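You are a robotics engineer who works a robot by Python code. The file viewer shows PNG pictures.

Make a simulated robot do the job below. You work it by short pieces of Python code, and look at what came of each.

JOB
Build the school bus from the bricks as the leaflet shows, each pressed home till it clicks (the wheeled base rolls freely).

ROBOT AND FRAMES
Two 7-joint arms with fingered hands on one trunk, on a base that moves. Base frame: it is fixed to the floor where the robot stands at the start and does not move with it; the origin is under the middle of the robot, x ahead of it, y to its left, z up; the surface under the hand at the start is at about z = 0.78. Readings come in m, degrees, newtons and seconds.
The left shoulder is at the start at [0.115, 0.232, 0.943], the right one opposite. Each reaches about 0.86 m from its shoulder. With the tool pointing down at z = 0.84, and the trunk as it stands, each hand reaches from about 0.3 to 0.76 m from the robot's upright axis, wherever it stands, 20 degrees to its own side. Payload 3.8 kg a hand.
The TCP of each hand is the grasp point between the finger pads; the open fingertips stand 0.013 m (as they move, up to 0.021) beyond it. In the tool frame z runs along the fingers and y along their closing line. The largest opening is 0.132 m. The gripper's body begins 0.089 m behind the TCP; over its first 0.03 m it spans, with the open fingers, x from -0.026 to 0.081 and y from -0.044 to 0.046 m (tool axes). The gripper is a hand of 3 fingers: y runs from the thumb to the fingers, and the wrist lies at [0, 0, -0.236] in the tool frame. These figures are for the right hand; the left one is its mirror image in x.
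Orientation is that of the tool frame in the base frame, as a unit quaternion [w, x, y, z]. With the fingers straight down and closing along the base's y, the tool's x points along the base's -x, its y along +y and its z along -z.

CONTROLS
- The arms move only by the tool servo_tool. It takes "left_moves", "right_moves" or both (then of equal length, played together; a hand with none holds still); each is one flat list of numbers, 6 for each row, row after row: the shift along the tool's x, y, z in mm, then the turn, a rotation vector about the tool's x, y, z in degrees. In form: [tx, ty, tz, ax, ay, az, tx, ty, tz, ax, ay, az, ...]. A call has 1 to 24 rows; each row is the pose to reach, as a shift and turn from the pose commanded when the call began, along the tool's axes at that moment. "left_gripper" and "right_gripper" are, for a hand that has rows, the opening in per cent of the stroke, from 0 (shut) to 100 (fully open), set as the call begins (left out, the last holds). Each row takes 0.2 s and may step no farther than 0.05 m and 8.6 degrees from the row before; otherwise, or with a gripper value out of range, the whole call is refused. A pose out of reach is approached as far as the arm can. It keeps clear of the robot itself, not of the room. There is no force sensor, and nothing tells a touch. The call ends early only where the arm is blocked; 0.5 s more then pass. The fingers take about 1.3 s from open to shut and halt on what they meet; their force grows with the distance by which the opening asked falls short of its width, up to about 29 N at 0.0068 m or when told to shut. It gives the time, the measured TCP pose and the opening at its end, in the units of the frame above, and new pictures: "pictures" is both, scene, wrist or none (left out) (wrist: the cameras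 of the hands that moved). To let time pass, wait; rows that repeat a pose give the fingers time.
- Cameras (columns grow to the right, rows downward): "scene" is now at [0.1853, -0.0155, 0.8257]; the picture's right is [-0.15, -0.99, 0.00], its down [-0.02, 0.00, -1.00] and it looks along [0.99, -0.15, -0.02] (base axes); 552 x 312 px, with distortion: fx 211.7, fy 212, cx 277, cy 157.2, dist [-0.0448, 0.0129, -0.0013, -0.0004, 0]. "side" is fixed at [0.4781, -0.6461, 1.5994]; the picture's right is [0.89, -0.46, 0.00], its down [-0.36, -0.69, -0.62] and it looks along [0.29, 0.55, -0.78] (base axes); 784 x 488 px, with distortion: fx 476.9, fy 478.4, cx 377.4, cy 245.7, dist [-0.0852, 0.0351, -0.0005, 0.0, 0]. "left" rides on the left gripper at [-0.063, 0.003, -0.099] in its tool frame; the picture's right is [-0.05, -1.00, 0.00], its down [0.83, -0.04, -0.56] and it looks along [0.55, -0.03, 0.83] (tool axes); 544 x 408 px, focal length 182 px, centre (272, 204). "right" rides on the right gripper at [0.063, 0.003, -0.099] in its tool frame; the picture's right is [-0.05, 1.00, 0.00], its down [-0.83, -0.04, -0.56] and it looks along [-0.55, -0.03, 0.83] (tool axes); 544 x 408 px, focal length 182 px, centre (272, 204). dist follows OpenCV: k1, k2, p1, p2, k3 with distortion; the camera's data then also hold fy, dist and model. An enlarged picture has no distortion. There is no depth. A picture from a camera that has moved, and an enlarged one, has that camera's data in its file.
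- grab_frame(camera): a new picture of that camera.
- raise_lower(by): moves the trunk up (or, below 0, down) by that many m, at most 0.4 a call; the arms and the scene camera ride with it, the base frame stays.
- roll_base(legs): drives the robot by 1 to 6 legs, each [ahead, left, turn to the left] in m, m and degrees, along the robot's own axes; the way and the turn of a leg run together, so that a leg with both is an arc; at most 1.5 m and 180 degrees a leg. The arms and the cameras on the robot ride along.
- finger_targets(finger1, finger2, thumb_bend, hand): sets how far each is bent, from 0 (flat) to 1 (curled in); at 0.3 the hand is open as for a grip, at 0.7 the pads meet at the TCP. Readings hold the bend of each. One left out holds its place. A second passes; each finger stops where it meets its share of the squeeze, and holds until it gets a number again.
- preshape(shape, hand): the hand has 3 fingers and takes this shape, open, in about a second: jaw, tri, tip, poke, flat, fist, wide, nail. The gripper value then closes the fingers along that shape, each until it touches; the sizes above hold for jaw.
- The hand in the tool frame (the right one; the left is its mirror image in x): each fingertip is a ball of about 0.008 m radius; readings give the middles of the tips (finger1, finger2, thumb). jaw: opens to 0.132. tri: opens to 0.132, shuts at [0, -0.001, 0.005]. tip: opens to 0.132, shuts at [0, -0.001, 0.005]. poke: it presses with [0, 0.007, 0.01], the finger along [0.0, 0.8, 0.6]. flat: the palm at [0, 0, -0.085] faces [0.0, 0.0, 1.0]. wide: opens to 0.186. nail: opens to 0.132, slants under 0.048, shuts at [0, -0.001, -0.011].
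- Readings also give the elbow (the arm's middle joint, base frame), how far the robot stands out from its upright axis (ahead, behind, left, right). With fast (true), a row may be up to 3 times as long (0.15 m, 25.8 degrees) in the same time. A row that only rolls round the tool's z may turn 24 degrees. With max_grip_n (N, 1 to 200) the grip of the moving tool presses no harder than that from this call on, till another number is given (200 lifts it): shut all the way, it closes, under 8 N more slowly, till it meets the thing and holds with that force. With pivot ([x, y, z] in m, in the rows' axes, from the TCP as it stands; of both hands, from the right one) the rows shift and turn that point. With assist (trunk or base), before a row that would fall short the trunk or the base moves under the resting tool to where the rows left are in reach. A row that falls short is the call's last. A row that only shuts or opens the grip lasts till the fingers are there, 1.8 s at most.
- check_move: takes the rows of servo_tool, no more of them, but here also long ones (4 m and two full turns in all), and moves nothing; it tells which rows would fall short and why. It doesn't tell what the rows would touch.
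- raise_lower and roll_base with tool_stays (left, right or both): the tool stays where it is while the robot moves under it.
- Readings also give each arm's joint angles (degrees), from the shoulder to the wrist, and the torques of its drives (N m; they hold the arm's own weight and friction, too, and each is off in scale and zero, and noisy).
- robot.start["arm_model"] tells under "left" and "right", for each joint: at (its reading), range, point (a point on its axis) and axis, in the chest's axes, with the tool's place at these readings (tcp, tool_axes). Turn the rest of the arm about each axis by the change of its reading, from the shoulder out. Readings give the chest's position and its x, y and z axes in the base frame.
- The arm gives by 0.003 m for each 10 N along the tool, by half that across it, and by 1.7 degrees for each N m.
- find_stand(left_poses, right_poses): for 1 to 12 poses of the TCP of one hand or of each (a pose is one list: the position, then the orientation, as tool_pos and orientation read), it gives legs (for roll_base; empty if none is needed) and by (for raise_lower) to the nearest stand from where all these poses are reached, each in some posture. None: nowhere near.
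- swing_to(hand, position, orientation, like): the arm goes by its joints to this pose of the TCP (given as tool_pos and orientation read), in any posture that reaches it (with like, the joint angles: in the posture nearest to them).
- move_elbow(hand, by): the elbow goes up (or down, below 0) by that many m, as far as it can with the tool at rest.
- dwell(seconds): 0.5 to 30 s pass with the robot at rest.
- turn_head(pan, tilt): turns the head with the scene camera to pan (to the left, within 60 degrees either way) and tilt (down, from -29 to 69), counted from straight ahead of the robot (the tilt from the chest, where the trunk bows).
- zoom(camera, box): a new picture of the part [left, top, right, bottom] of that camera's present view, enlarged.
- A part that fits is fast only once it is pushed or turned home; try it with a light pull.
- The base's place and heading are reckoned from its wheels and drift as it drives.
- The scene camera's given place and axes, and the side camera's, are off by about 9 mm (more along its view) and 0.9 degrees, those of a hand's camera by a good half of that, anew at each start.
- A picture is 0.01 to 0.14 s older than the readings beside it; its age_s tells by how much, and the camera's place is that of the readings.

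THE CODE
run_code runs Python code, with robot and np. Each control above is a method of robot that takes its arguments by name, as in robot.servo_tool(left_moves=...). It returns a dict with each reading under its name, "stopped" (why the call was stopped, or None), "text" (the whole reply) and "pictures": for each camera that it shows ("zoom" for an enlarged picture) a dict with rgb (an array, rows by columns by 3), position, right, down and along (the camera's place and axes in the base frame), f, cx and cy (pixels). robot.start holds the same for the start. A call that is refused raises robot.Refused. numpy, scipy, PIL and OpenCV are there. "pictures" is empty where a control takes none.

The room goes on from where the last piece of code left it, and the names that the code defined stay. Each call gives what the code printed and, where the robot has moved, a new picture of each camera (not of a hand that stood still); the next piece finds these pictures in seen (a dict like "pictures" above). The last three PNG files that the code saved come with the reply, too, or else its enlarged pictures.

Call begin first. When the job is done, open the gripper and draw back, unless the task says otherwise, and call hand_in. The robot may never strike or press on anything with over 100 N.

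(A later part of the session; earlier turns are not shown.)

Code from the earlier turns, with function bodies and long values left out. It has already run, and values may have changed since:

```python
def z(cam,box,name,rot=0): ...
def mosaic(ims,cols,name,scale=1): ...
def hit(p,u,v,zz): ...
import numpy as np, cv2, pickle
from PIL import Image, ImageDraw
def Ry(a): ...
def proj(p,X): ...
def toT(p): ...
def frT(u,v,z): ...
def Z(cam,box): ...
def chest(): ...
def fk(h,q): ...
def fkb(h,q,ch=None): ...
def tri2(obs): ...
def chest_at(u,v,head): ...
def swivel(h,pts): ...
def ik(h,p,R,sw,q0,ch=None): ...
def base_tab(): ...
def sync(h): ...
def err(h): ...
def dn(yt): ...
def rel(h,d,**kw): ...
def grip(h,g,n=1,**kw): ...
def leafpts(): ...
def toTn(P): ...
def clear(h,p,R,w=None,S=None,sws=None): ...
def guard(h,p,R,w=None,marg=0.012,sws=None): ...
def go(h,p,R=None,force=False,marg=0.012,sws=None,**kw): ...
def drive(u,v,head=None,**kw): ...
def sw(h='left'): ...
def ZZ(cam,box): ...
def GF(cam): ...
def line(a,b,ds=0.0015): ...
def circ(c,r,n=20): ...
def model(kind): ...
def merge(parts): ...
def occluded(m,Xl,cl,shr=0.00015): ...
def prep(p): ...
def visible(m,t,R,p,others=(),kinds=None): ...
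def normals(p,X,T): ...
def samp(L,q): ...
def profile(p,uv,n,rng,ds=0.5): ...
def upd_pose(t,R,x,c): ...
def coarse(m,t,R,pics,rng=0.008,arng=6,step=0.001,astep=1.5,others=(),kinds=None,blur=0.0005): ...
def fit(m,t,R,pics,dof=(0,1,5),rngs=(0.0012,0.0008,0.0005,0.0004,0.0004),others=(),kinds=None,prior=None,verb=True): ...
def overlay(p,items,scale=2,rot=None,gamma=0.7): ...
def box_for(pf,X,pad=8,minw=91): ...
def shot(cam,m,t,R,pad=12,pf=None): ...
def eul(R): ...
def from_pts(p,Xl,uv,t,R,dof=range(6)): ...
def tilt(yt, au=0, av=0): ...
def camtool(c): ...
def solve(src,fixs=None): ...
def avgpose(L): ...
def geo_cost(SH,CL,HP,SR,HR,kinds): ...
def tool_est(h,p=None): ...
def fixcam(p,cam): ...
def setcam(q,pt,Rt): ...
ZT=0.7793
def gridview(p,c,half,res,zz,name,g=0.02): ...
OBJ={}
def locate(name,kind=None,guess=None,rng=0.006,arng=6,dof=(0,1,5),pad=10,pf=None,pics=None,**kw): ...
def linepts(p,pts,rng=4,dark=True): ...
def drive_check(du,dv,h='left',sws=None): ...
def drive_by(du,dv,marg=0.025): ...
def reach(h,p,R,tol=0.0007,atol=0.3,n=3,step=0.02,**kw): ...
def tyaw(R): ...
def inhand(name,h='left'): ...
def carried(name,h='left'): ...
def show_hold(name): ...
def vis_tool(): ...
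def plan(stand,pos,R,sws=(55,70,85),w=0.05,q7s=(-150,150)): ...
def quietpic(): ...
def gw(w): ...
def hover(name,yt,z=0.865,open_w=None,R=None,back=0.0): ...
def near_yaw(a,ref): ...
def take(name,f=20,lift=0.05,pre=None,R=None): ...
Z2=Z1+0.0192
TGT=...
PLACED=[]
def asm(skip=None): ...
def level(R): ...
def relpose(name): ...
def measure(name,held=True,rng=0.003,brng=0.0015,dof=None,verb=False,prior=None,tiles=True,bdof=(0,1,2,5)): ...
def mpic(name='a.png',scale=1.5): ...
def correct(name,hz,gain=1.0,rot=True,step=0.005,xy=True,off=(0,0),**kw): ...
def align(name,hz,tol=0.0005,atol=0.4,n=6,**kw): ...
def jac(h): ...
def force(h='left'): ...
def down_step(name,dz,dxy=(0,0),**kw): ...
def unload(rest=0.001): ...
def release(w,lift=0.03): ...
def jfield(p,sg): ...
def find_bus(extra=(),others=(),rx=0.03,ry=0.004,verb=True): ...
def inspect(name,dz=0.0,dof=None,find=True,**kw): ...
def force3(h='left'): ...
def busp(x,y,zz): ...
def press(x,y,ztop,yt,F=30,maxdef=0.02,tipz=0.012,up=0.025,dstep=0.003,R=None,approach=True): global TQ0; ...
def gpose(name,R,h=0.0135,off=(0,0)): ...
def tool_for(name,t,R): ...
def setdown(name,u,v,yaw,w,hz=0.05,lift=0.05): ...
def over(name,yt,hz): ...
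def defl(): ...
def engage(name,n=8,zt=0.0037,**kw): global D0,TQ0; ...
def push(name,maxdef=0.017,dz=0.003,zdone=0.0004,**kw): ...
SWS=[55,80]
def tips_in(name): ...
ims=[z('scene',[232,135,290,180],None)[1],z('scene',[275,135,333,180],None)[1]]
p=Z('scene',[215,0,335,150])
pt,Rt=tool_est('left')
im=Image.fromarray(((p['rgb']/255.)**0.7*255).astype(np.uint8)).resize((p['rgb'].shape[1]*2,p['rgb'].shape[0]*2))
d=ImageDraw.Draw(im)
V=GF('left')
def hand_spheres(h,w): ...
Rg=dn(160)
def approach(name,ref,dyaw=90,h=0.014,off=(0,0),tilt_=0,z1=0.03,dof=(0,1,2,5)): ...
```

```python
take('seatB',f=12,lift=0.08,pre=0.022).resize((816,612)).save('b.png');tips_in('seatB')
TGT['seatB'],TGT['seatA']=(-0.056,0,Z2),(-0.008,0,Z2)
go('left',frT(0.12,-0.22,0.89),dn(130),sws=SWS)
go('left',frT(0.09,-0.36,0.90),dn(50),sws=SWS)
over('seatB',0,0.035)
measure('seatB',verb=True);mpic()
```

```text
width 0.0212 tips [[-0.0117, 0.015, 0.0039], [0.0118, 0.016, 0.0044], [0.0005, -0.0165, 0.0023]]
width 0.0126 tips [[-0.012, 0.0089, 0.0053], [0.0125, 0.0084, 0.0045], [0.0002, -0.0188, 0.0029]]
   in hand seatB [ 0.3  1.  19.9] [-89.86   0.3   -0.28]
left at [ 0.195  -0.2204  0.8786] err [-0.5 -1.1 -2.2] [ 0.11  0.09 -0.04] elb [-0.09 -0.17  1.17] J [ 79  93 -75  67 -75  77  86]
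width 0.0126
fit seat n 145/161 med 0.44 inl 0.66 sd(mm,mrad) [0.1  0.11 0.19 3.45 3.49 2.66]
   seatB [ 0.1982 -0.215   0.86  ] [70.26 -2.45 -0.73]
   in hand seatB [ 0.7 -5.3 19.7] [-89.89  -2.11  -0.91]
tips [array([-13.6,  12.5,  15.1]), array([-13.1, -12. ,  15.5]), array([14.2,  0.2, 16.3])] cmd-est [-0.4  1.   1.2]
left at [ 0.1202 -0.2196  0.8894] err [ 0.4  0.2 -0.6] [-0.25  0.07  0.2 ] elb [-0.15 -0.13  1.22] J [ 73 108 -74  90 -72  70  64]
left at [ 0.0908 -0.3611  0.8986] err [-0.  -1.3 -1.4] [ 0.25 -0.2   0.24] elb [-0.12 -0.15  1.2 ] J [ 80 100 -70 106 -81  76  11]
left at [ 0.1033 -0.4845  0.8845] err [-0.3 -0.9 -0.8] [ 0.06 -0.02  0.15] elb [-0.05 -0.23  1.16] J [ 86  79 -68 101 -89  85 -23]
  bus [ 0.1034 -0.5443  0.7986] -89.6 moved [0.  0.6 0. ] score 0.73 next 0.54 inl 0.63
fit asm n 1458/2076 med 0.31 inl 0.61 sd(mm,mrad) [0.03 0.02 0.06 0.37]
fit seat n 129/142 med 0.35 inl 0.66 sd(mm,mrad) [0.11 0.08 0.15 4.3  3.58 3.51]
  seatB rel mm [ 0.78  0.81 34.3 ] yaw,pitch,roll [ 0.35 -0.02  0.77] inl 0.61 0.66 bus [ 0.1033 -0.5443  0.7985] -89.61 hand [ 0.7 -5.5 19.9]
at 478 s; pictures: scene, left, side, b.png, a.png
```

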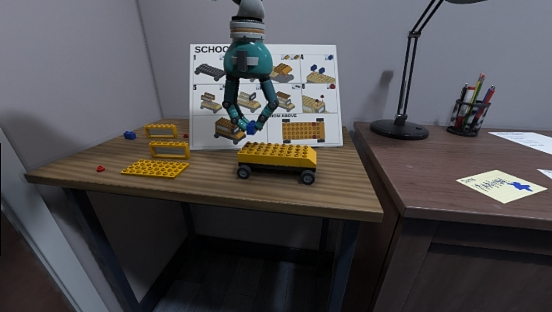

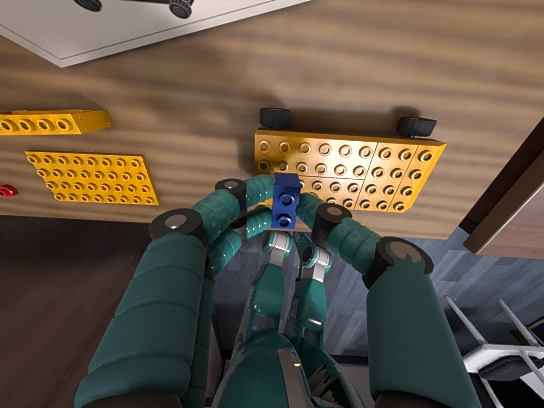

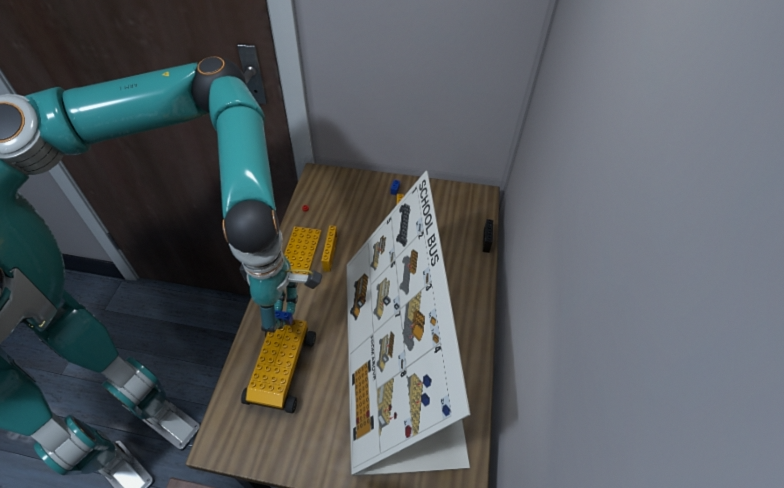

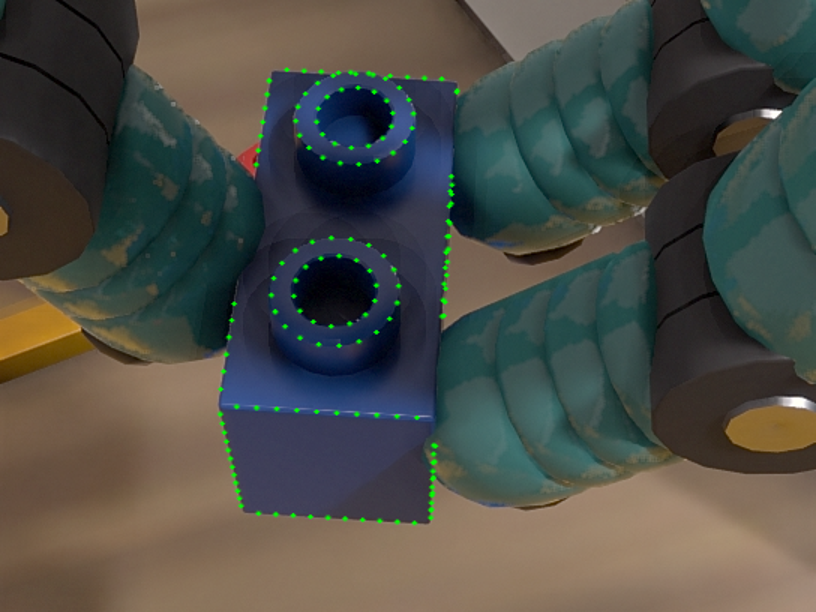

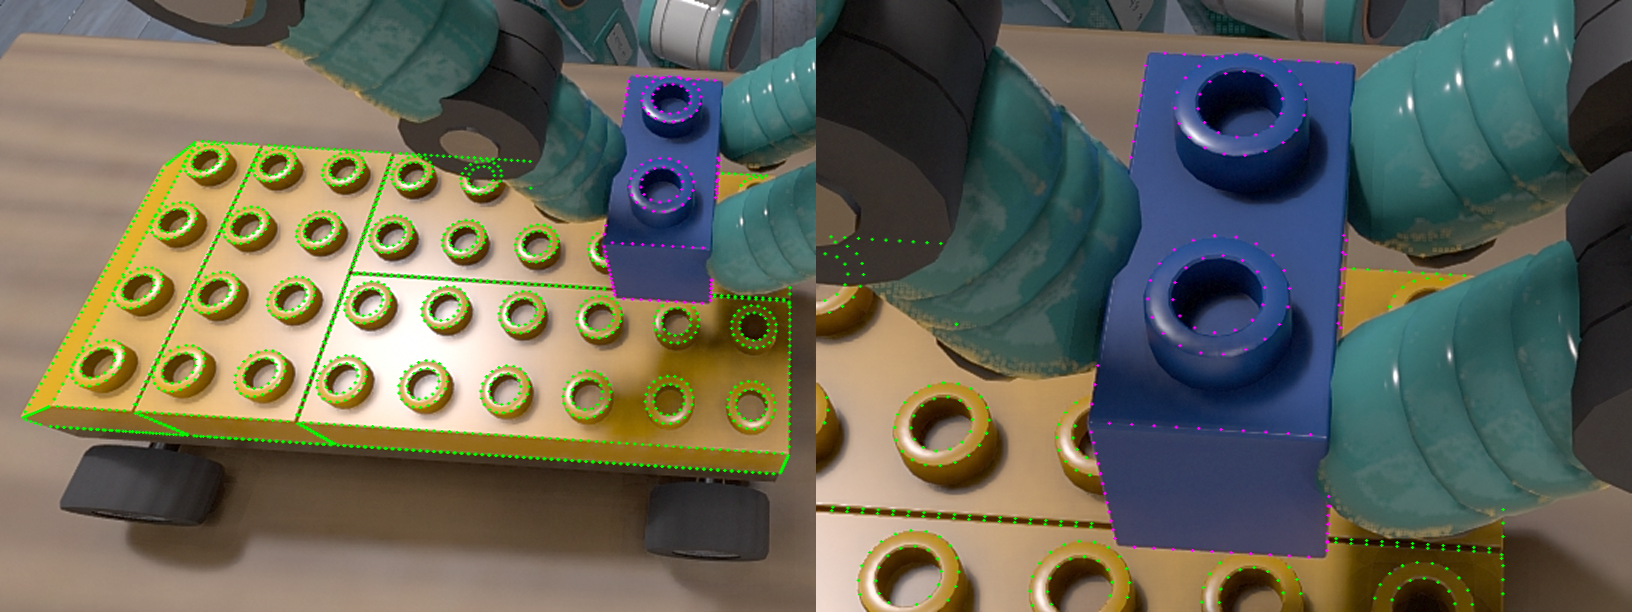

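```python
correct('seatB',0.012);measure('seatB')
correct('seatB',0.007);measure('seatB')
if engage('seatB'):
    if push('seatB',maxdef=0.009,dz=0.002): down_step('seatB',0.002)
mpic();z('scene',[225,110,335,172],'b.png')
```

```text
seatB rel mm [-0.24 -0.39 11.93] yaw,pitch,roll [-0.09 -0.14  0.52] inl 0.58 0.65 bus [ 0.1036 -0.5442  0.7984] -89.65 hand [ 0.4 -5.5 19.7]
  seatB rel mm [-0.57 -0.57  6.88] yaw,pitch,roll [-0.39  0.67 -0.66] inl 0.56 0.60 bus [ 0.1034 -0.544   0.7984] -89.65 hand [ 0.4 -5.3 19.5]
cmd-est [-0.4 -0.4  0.6] F 1.8 w 0.013   seatB rel mm [-0.67 -0.29  5.9 ] yaw,pitch,roll [-0.4   0.7  -0.66] inl 0.58 0.64 bus [ 0.1037 -0.5442  0.7983] -89.62 hand [ 0.4 -5.3 19.5]
cmd-est [-0.6 -1.2  0.4] F 1.5 w 0.013   seatB rel mm [-0.65 -0.36  4.73] yaw,pitch,roll [-0.42  0.62 -0.63] inl 0.58 0.65 bus [ 0.1033 -0.5439  0.7982] -89.66 hand [ 0.4 -5.3 19.5]
cmd-est [ 0.8 -0.2  0.3] F 2.7 w 0.013   seatB rel mm [-0.05 -0.21  3.18] yaw,pitch,roll [-0.21  0.58 -1.15] inl 0.58 0.65 bus [ 0.1028 -0.5454  0.7986] -89.6 hand [ 0.5 -5.4 19.3]
engaged
cmd-est [ 0.4 -0.1 -1. ] F 5.5 w 0.0131   seatB rel mm [-0.03 -0.19  2.61] yaw,pitch,roll [-0.17  0.58 -0.4 ] inl 0.59 0.62 bus [ 0.1034 -0.5453  0.7987] -89.55 hand [ 0.4 -5.4 19.1]
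cmd-est [ 0.4 -0.6 -0.3] F 5.1 w 0.013   seatB rel mm [-0.05 -0.08  0.54] yaw,pitch,roll [-0.03  0.54 -1.27] inl 0.57 0.64 bus [ 0.1029 -0.5449  0.7983] -89.57 hand [ 0.5 -5.4 18.9]
cmd-est [ 1.1 -0.3 -2.9] F 6.9 w 0.0131   seatB rel mm [-0.04  0.01  0.39] yaw,pitch,roll [-0.02  0.41 -0.91] inl 0.59 0.62 bus [ 0.1025 -0.5455  0.7991] -89.58 hand [ 0.4 -5.3 18.8]
down
cmd-est [ 2.1  1.7 -3.9] F 11.9 w 0.013   seatB rel mm [-0.02 -0.07 -0.04] yaw,pitch,roll [ 0.    0.09 -0.76] inl 0.57 0.67 bus [ 0.103  -0.5477  0.7986] -89.68 hand [ 0.4 -5.2 18.7]
at 487 s; pictures: scene, left, side, a.png, b.png
```

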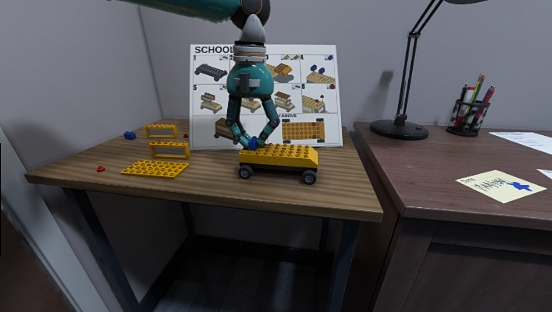

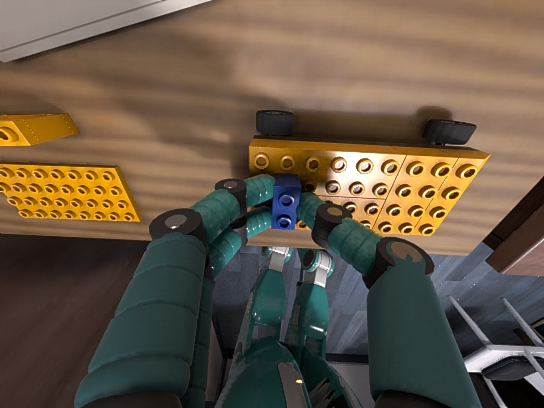

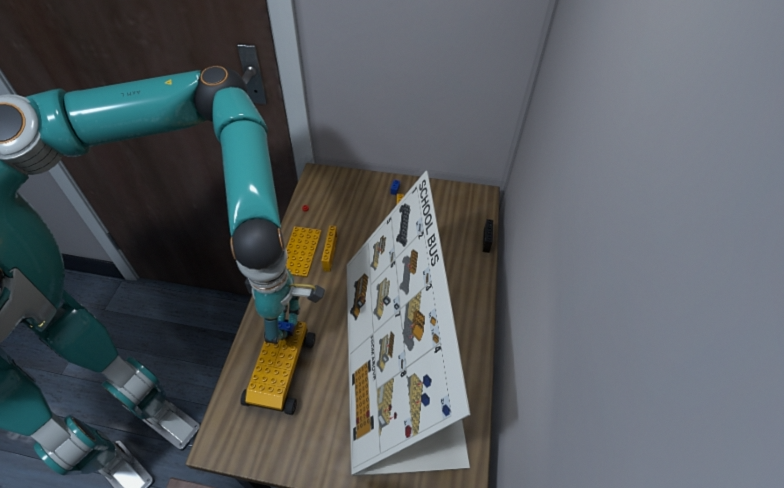

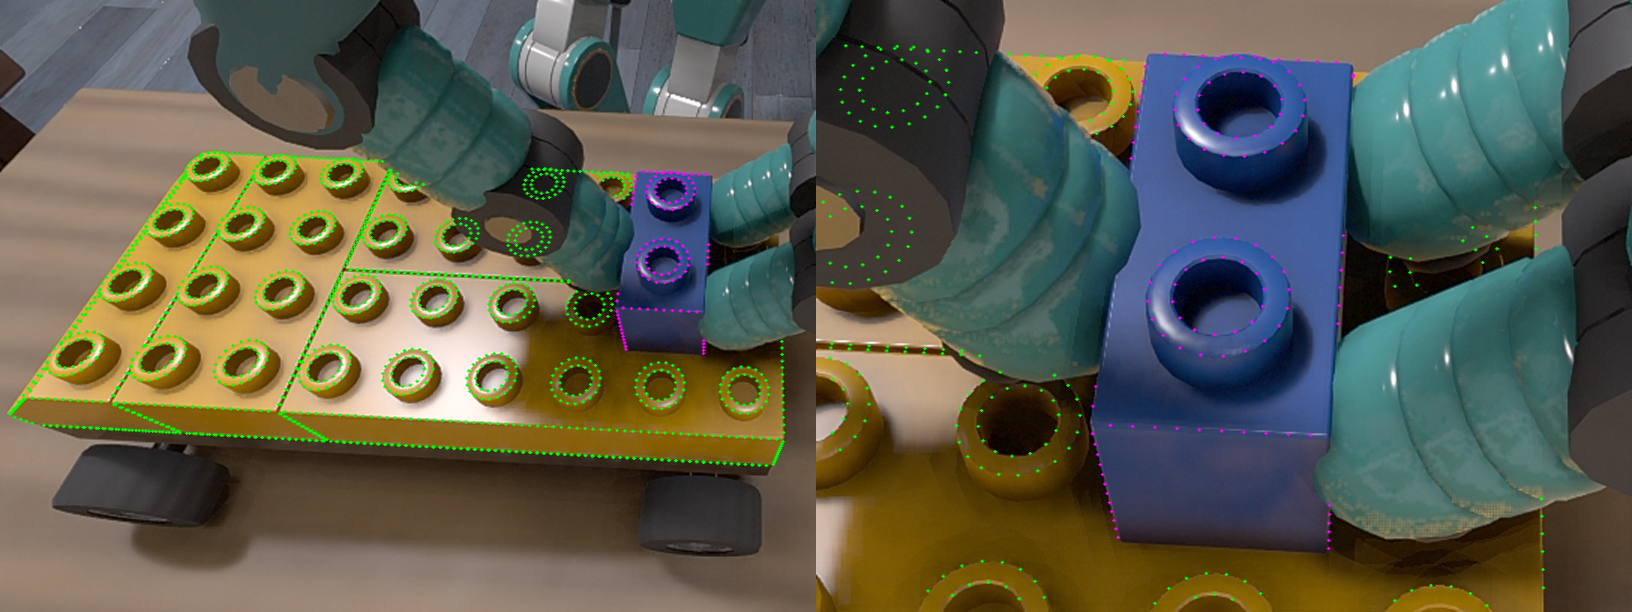

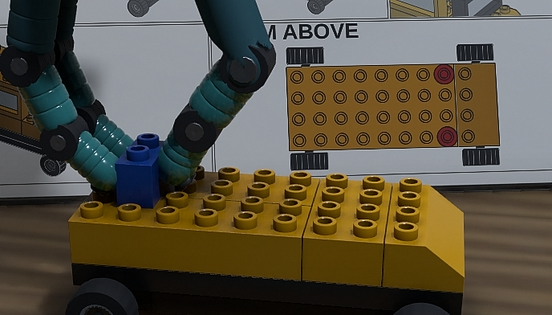

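```python
down_step('seatB',0.002)
release(0.034,lift=0.04)
inspect('seatB');mpic();z('scene',[232,125,290,170],'b.png')
```

```text
cmd-est [ 0.7  1.9 -6. ] F 13.5 w 0.0133   seatB rel mm [-0.03 -0.01  0.01] yaw,pitch,roll [-0.04  0.13 -0.5 ] inl 0.57 0.62 bus [ 0.1042 -0.547   0.7988] -89.6 hand [ 0.4 -5.2 18.6]
width 0.035 tips [[-0.0117, 0.0217, 0.0047], [0.0118, 0.0217, 0.0048], [-0.0002, -0.0292, 0.0039]]
width 0.0326 tips [[-0.0124, 0.0251, 0.0053], [0.0114, 0.0258, 0.0047], [-0.0007, -0.0246, 0.0034]]
left at [ 0.1034 -0.4873  0.8894] err [-1.2 -0.2  0.8] [-0.21 -0.19  0.06] elb [-0.04 -0.24  1.16] J [ 87  78 -69 100 -88  85 -24]
  bus [ 0.1038 -0.5516  0.7988] -89.63 moved [ 4.6 -0.4 -0. ] score 0.76 next 0.51 inl 0.62
  seatB rel mm [-0.14 -0.25 -0.24] yaw,pitch,roll [ 0.18  0.29 -1.03] inl 0.65 0.65 bus [ 0.1038 -0.5516  0.7988] -89.62 hand
at 497 s; pictures: scene, left, side, a.png, b.png
```

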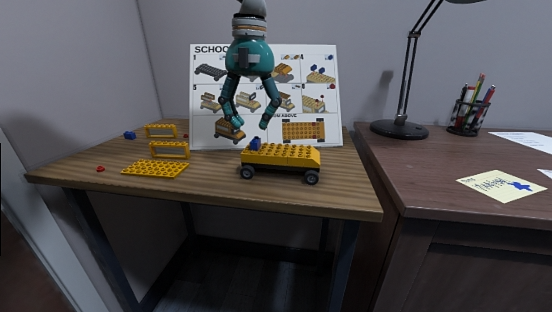

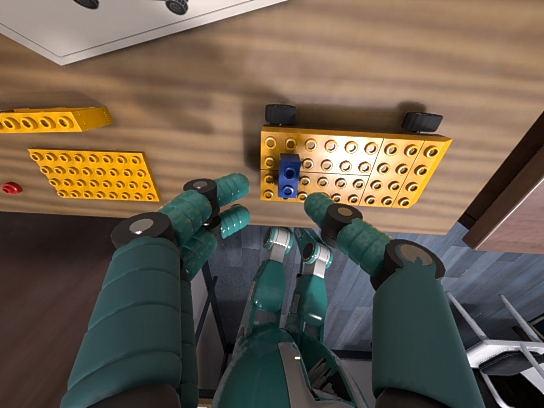

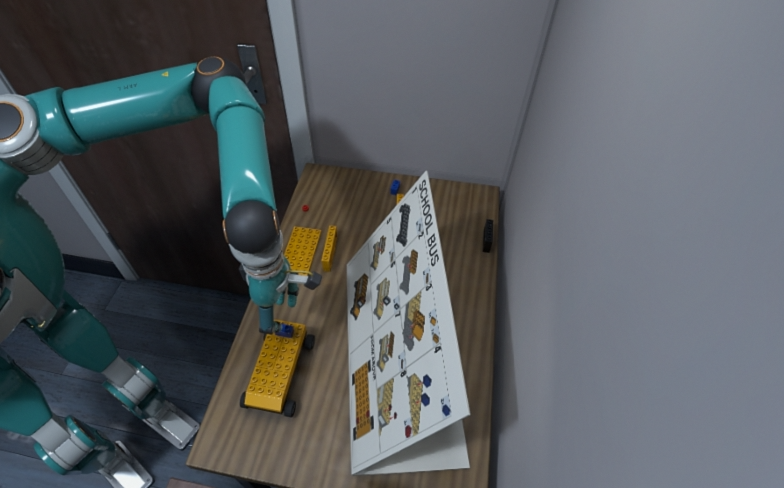

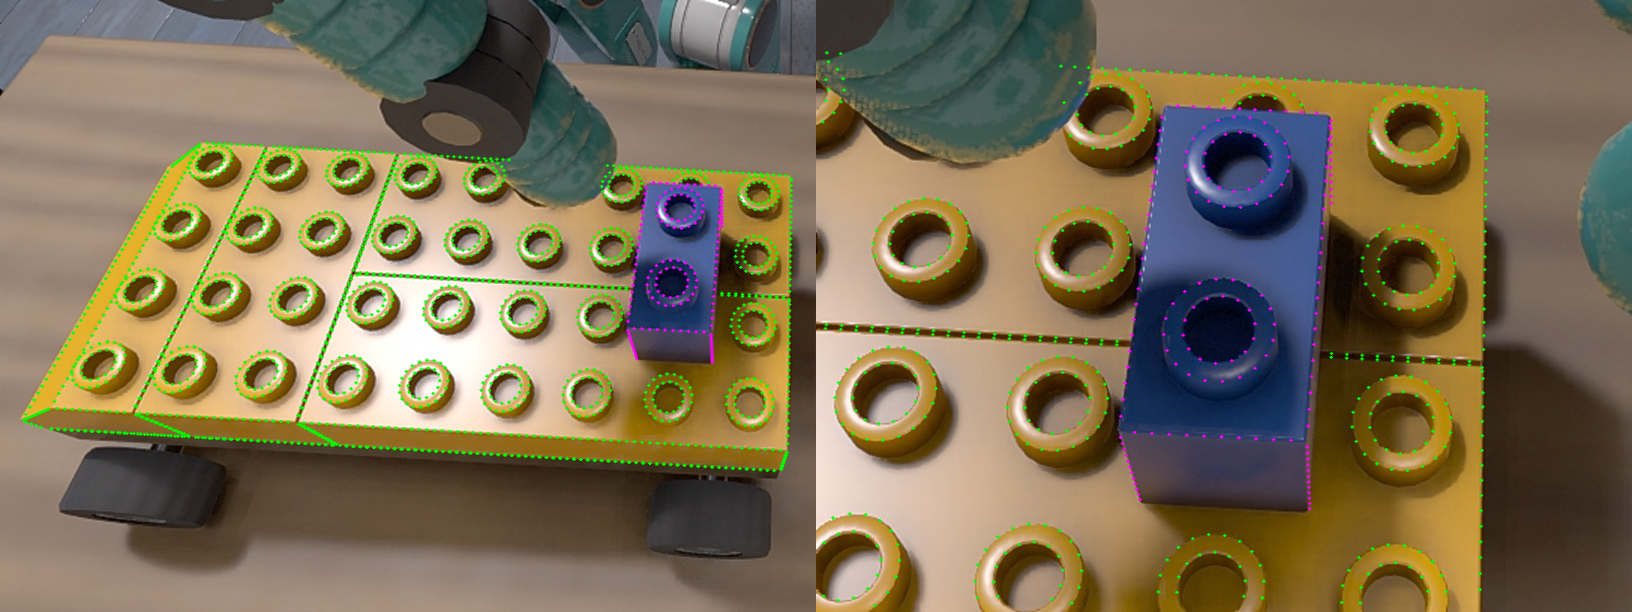

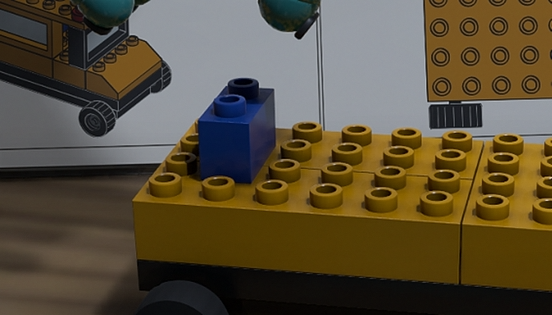

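```python
PLACED.append('seatB')
go('left',frT(0.08,-0.40,0.90),dn(30),sws=SWS,grip=gw(0.028))
SWS=[45,75]
go('left',frT(0.14,-0.14,0.88),dn(84)@Ry(-18),sws=SWS)
drive_by(0.065,0.0)
go('left',frT(0.233,-0.075,0.855),dn(84)@Ry(-18),sws=SWS,hold=2);print(sw())
locate('seatA',dof=(0,1,5),rng=0.008).save('b.png')
Rg=dn(near_yaw(tyaw(OBJ['seatA'][2])+90,84))@Ry(-18)
print({k:round(float(v),3) for k,v in clear('left',gpose('seatA',Rg),Rg,sws=SWS)[0].items()})
approach('seatA',84,dyaw=90,tilt_=18,h=0.0142,dof=(0,1,5)).save('a.png')
```

```text
left at [ 0.0787 -0.398   0.8986] err [ 0.2  2.4 -1.4] [0.12 0.11 0.03] elb [-0.1  -0.16  1.19] J [ 80  96 -67 109 -83  79  -2]
left at [ 0.139  -0.1395  0.8811] err [-0.5  1.   1.1] [-0.12 -0.12 -0.22] elb [-0.14 -0.13  1.2 ] J [ 68 105 -70  86 -91  75  21]
drive clearances {'hand-leaf': 0.074}
base (np.float64(-0.4174), np.float64(-0.5814), -24.400000000000006)
left [ 0.2053 -0.1414  0.8817] elb [-0.0746 -0.1358  1.2048]
left at [ 0.232  -0.0769  0.8544] err [-1.9 -0.9 -0.6] [-0.11 -0.11 -0.32] elb [-0.06 -0.14  1.18] J [ 64 100 -71  68 -87  70   8]
60.1
fit seat n 163/177 med 0.27 inl 0.81 sd(mm,mrad) [0.03 0.03 2.44]
   seatA [ 0.2353 -0.049   0.7793] [-5.46  0.    0.  ]
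{'hand-wall': 0.038, 'hand-back': 0.232, 'hand-leaf': 0.102, 'hand-handle': 0.266, 'arm-wall': 0.101, 'arm-back': 0.262, 'arm-leaf': 0.11, 'arm-handle': 0.062}
fit seat n 162/177 med 0.27 inl 0.76 sd(mm,mrad) [0.03 0.03 2.7 ]
   seatA [ 0.2354 -0.049   0.7793] [-5.29  0.    0.  ]
left at [ 0.2353 -0.0506  0.8278] off [ 0.  -0.1 -0.4] 0.11 n 2 elb [-0.05 -0.15  1.16] J [ 61  96 -72  60 -85  66   3]
fit seat n 180/198 med 0.37 inl 0.70 sd(mm,mrad) [0.03 0.03 2.74]
   seatA [ 0.2354 -0.0488  0.7793] [-5.51  0.    0.  ]
left at [ 0.2366 -0.0502  0.7992] off [ 1.1 -0.7  0.9] 0.15 n 3 elb [-0.04 -0.15  1.14] J [ 59  92 -73  57 -85  64   3]
fit seat n 157/175 med 0.47 inl 0.59 sd(mm,mrad) [0.03 0.03 2.77]
   seatA [ 0.2357 -0.049   0.7793] [-5.65  0.    0.  ]
tips [array([-21.3,  11.7,  18.1]), array([-21.1, -10.9,  12.1]), array([24. , -0.2, 16.8])] cmd-est [-1.6 -0.7 -3.3]
at 508 s; pictures: scene, right, left, side, b.png, a.png
```

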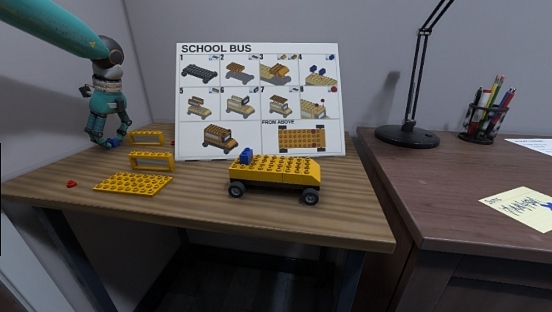

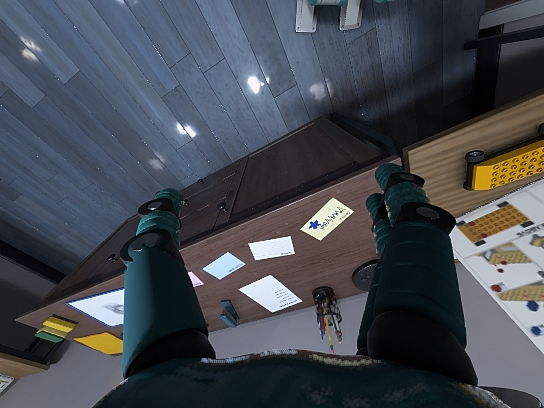

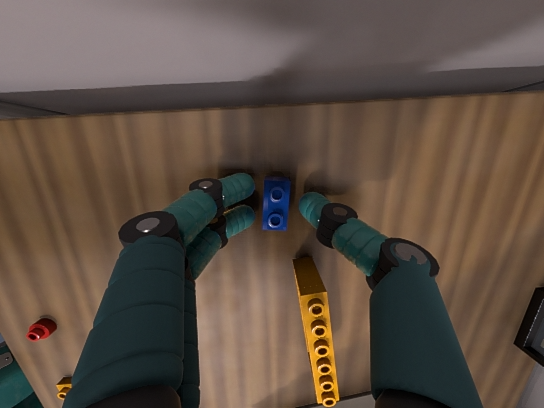

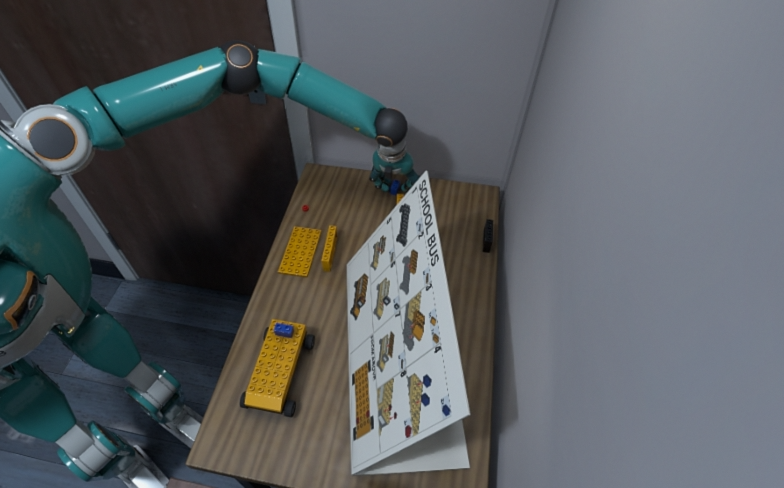

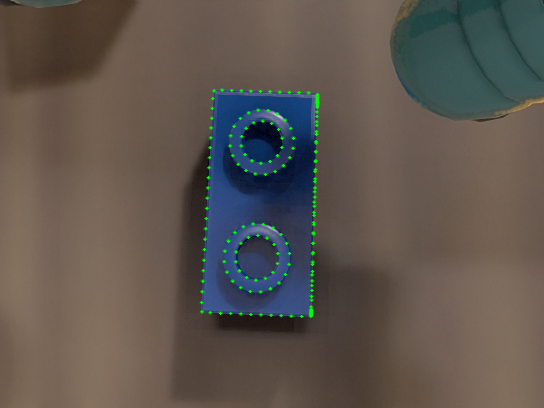

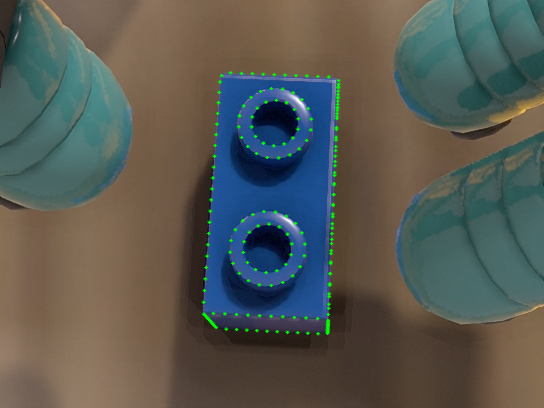

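```python
rel('left',[0,0,0.0025],hold=2,sws=SWS)
take('seatA',f=8,lift=0.03,pre=0.022).save('b.png');tips_in('seatA')
```

```text
left at [ 0.2356 -0.0514  0.7996] err [0.1 0.3 1.3] [-0.01 -0.07  0.35] elb [-0.04 -0.15  1.14] J [ 59  93 -73  58 -85  64   3]
width 0.0212 tips [[-0.0126, 0.02, 0.0053], [0.0114, 0.0187, 0.0043], [0.0001, -0.0202, 0.0042]]
width 0.0131 tips [[-0.0121, 0.0143, 0.0051], [0.0126, 0.0143, 0.0047], [-0.0001, -0.0153, 0.0038]]
   in hand seatA [ 4.7  0.6 20. ] [-90.28  -0.08 -17.99]
left at [ 0.2352 -0.0505  0.8304] err [0.3 1.3 2.1] [ 0.   -0.07  0.25] elb [-0.05 -0.15  1.16] J [ 60  96 -72  61 -85  66   3]
width 0.0131
fit seat n 130/143 med 0.40 inl 0.67 sd(mm,mrad) [0.08 0.12 0.18 4.85 4.29 4.21]
   seatA [ 0.2358 -0.0483  0.8102] [-5.39 -0.87  0.27]
   in hand seatA [ 4.7 -0.1 19.3] [-89.79  -0.74 -17.73]
tips [array([-14.1,  11.6,  18.8]), array([-14.2, -12. ,  11.7]), array([15.4, -0.2, 16. ])] cmd-est [-1.  -1.6 -1.7]
at 513 s; pictures: scene, left, side, b.png
```

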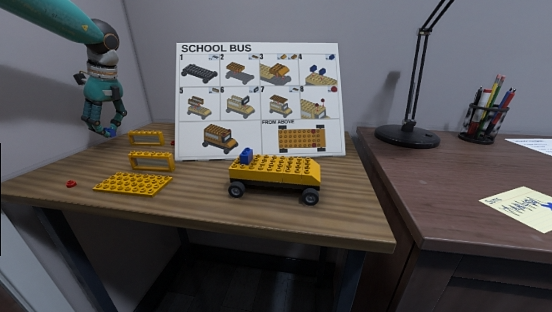

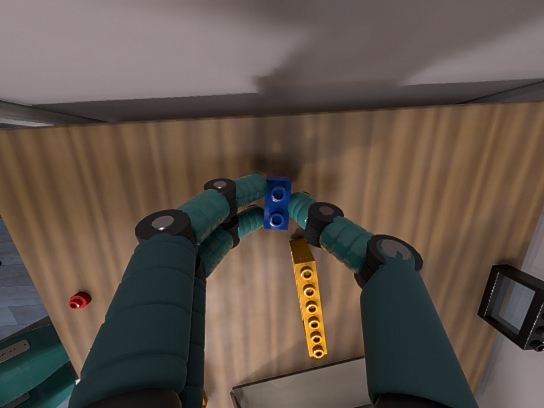

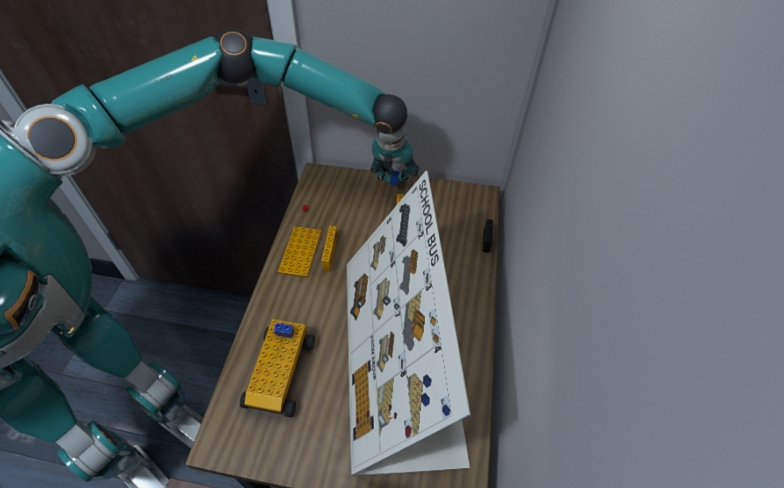

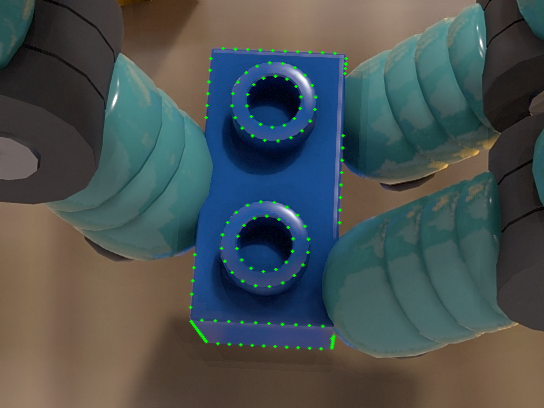

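```python
go('left',frT(0.175,-0.06,0.845),sws=SWS)
setdown('seatA',0.17,-0.13,-5,0.03,hz=0.04,lift=0.05)
go('left',frT(0.17,-0.13,0.85),dn(85),sws=SWS,hold=2)
approach('seatA',85,dyaw=90,h=0.0152)
take('seatA',f=9,lift=0.08,pre=0.022).save('b.png');tips_in('seatA')
SWS=[50,80]
go('left',frT(0.11,-0.34,0.90),dn(40),sws=SWS)
over('seatA',0,0.04)
measure('seatA');mpic()
```

```text
left at [ 0.1729 -0.0611  0.8455] err [-2.4  0.4  0.5] [ 0.08 -0.28  0.34] elb [-0.1  -0.12  1.22] J [ 55 110 -73  83 -84  61  13]
left at [ 0.1709 -0.1301  0.8395] err [1.5 0.5 0.4] [ 0.19 -0.18  0.04] elb [-0.08 -0.13  1.2 ] J [ 58 106 -69  91 -90  68  26]
left at [ 0.1705 -0.1304  0.805 ] off [ 1.   0.6 -0.1] 0.19 n 2 elb [-0.08 -0.13  1.19] J [ 55 103 -70  89 -92  64  27]
left at [ 0.1712 -0.131   0.7988] err [1.  0.8 0.1] [ 0.39 -0.    0.31] elb [-0.07 -0.13  1.18] J [ 55 102 -70  89 -93  64  28]
width 0.0198 tips [[-0.0109, 0.0183, 0.0052], [0.0127, 0.018, 0.0052], [0.0002, -0.0188, 0.0038]]
width 0.0289 tips [[-0.0122, 0.0228, 0.0054], [0.0119, 0.0222, 0.0046], [0.0, -0.0236, 0.0042]]
left at [ 0.1719 -0.1326  0.848 ] err [ 0.6 -0.9 -0.7] [0.35 0.1  0.32] elb [-0.09 -0.13  1.21] J [ 57 107 -67  92 -90  69  25]
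left at [ 0.1709 -0.13    0.8501] err [ 0.7 -0.6  0.1] [ 0.15 -0.06  0.06] elb [-0.1  -0.13  1.22] J [ 54 110 -69  81 -63  61   2]
fit seat n 174/198 med 0.37 inl 0.64 sd(mm,mrad) [0.07 0.11 0.3  2.76]
   seatA [ 0.1716 -0.1301  0.7786] [-4.65  0.    0.  ]
left at [ 0.1712 -0.1304  0.829 ] off [-0.5  0.  -0.5] 0.14 n 1 elb [-0.09 -0.13  1.21] J [ 53 108 -70  80 -64  59   3]
fit seat n 176/197 med 0.46 inl 0.61 sd(mm,mrad) [0.06 0.1  0.23 2.42]
   seatA [ 0.1716 -0.1302  0.7788] [-4.74  0.    0.  ]
left at [ 0.1712 -0.1297  0.799 ] off [-0.   0.7  0. ] 0.18 n 2 elb [-0.08 -0.13  1.19] J [ 51 105 -71  79 -64  56   2]
fit seat n 176/197 med 0.43 inl 0.66 sd(mm,mrad) [0.06 0.09 0.17 2.31]
   seatA [ 0.1714 -0.13    0.7787] [-4.66  0.    0.  ]
tips [array([-23. ,  12.6,  15. ]), array([-23.6, -11.1,  15.8]), array([23.3,  0.2, 16.1])] cmd-est [-1.  -1.4 -1.1]
width 0.0215 tips [[-0.0118, 0.0187, 0.0057], [0.0115, 0.0186, 0.0048], [-0.0006, -0.0198, 0.0039]]
width 0.0119 tips [[-0.0122, 0.0146, 0.0051], [0.0113, 0.0142, 0.0052], [0.0001, -0.0134, 0.0029]]
   in hand seatA [-0.8  0.6 20.8] [-89.74  -0.06  -0.08]
left at [ 0.1711 -0.1325  0.8774] err [-0.7 -0.8 -0.5] [0.36 0.02 0.02] elb [-0.11 -0.12  1.23] J [ 54 112 -66  82 -63  65   2]
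width 0.0119
fit seat n 122/138 med 0.38 inl 0.70 sd(mm,mrad) [0.1  0.13 0.21 4.15 4.26 3.31]
   seatA [ 0.1715 -0.1308  0.8579] [-5.19 -1.62 -0.33]
   in hand seatA [-0.6 -0.2 19.8] [-90.31  -1.7   -0.41]
tips [array([-14.4,  11.4,  15.2]), array([-13.9, -12.1,  14.9]), array([13.7, -0.7, 16.5])] cmd-est [-0.1  0.1  0.2]
left at [ 0.1112 -0.3374  0.8997] err [ 2.5  1.3 -0.3] [ 0.24 -0.22 -0.22] elb [-0.09 -0.13  1.22] J [ 60 108 -52 116 -79  73   2]
left at [ 0.1031 -0.5464  0.8892] err [-1.4 -2.  -1.4] [ 0.19  0.19 -0.01] elb [ 0.03 -0.26  1.12] J [ 79  70 -55 111 -94  94  -7]
  bus [ 0.1034 -0.5527  0.7981] -89.63 moved [ 1.  -0.4 -0.7] score 0.67 next 0.43 inl 0.64
  seatA rel mm [ 1.28  1.07 39.56] yaw,pitch,roll [-0.63  1.31  0.04] inl 0.62 0.70 bus [ 0.1034 -0.5527  0.7982] -89.6 hand [-1.  -0.3 19.7]
at 537 s; pictures: scene, left, side, b.png, a.png
```

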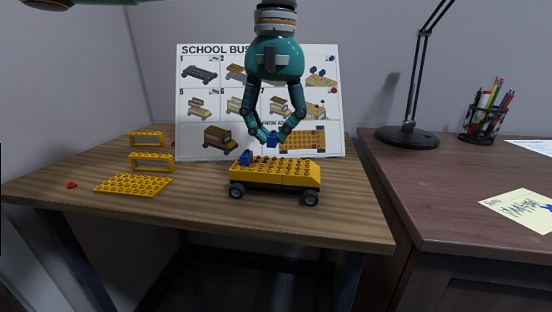

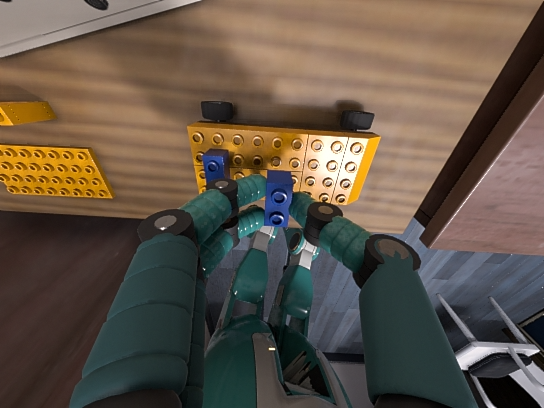

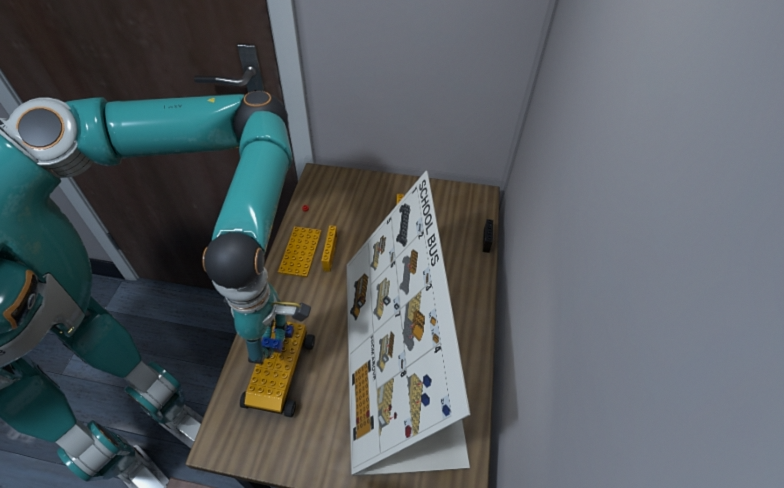

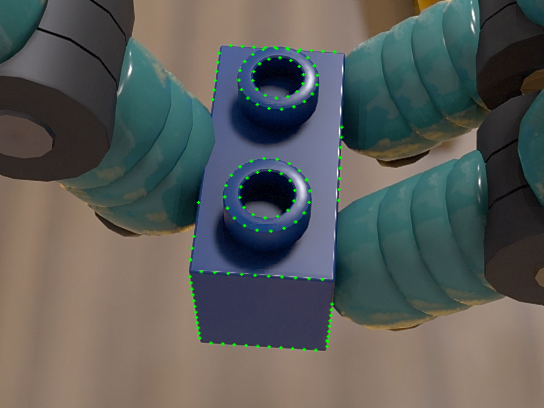

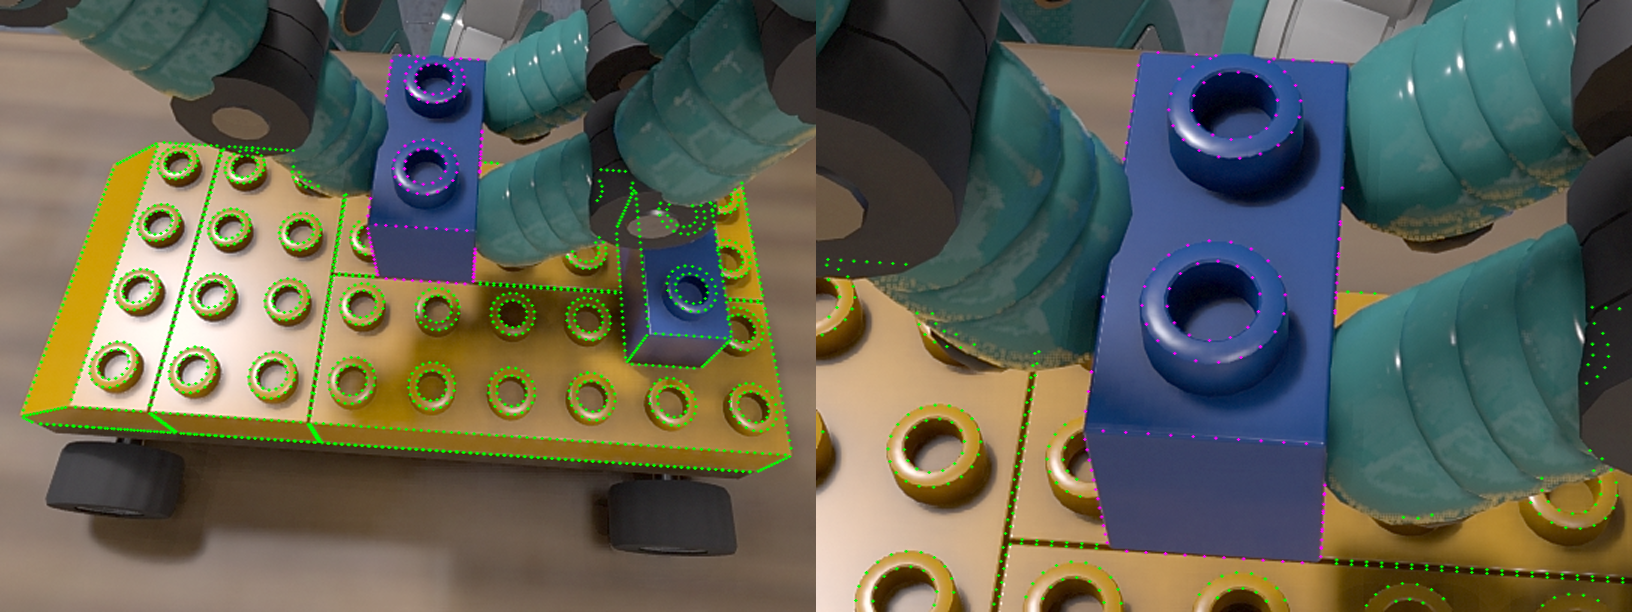

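```python
print(sw())
correct('seatA',0.014);measure('seatA')
correct('seatA',0.007);measure('seatA')
if engage('seatA'):
    if push('seatA',maxdef=0.009,dz=0.002): down_step('seatA',0.002)
mpic();z('scene',[215,115,335,185],'b.png')
```

```text
93.9
  seatA rel mm [-1.97  1.09 14.12] yaw,pitch,roll [-0.22  0.32  1.5 ] inl 0.58 0.59 bus [ 0.104  -0.5523  0.7982] -89.69 hand [-1.2 -0.4 19.6]
  seatA rel mm [ 1.24 -0.54  6.99] yaw,pitch,roll [-0.02 -0.22 -0.25] inl 0.56 0.68 bus [ 0.1031 -0.552   0.7985] -89.67 hand [-1.2 -0.3 19.6]
cmd-est [-0.9 -0.1  1.3] F -0.7 w 0.0109   seatA rel mm [-1.14 -0.46  5.63] yaw,pitch,roll [-0.06 -0.13 -0.22] inl 0.55 0.69 bus [ 0.1037 -0.5521  0.7978] -89.66 hand [-1.2 -0.3 19.6]
cmd-est [-0.9  0.4  0.5] F -0.8 w 0.0109   seatA rel mm [0.24 0.34 4.02] yaw,pitch,roll [ 0.06 -0.29 -0.23] inl 0.54 0.71 bus [ 0.1036 -0.552   0.7988] -89.69 hand [-1.2 -0.3 19.6]
cmd-est [-0.5  0.1  0.6] F 0.9 w 0.011   seatA rel mm [-0.02 -0.11  3.09] yaw,pitch,roll [ 0.3  -0.46 -0.38] inl 0.53 0.76 bus [ 0.1032 -0.5522  0.7983] -89.77 hand [-1.1 -0.3 19.4]
engaged
cmd-est [-1.1 -0.2 -0.9] F 2.5 w 0.011   seatA rel mm [-0.04 -0.09  2.77] yaw,pitch,roll [ 0.2  -0.6  -0.02] inl 0.53 0.76 bus [ 0.1036 -0.5517  0.7984] -89.74 hand [-1.3 -0.3 19.1]
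cmd-est [-1.7 -0.5 -0.6] F 4.1 w 0.0113   seatA rel mm [-0.03  0.1   0.51] yaw,pitch,roll [ 0.22 -0.67  0.17] inl 0.54 0.79 bus [ 0.1039 -0.5508  0.7985] -89.73 hand [-1.4 -0.2 19. ]
cmd-est [-0.3  1.  -2.4] F 7.1 w 0.0116   seatA rel mm [-0.02  0.1   0.39] yaw,pitch,roll [ 0.21 -0.95  0.08] inl 0.53 0.75 bus [ 0.1036 -0.5528  0.7986] -89.8 hand [-1.3 -0.  18.9]
down
cmd-est [ 0.1  0.9 -4.2] F 9.2 w 0.0117   seatA rel mm [-0.02  0.01  0.28] yaw,pitch,roll [ 0.22 -1.08 -0.03] inl 0.52 0.71 bus [ 0.1033 -0.553   0.7984] -89.8 hand [-1.2 -0.  18.9]
at 546 s; pictures: scene, left, side, a.png, b.png
```

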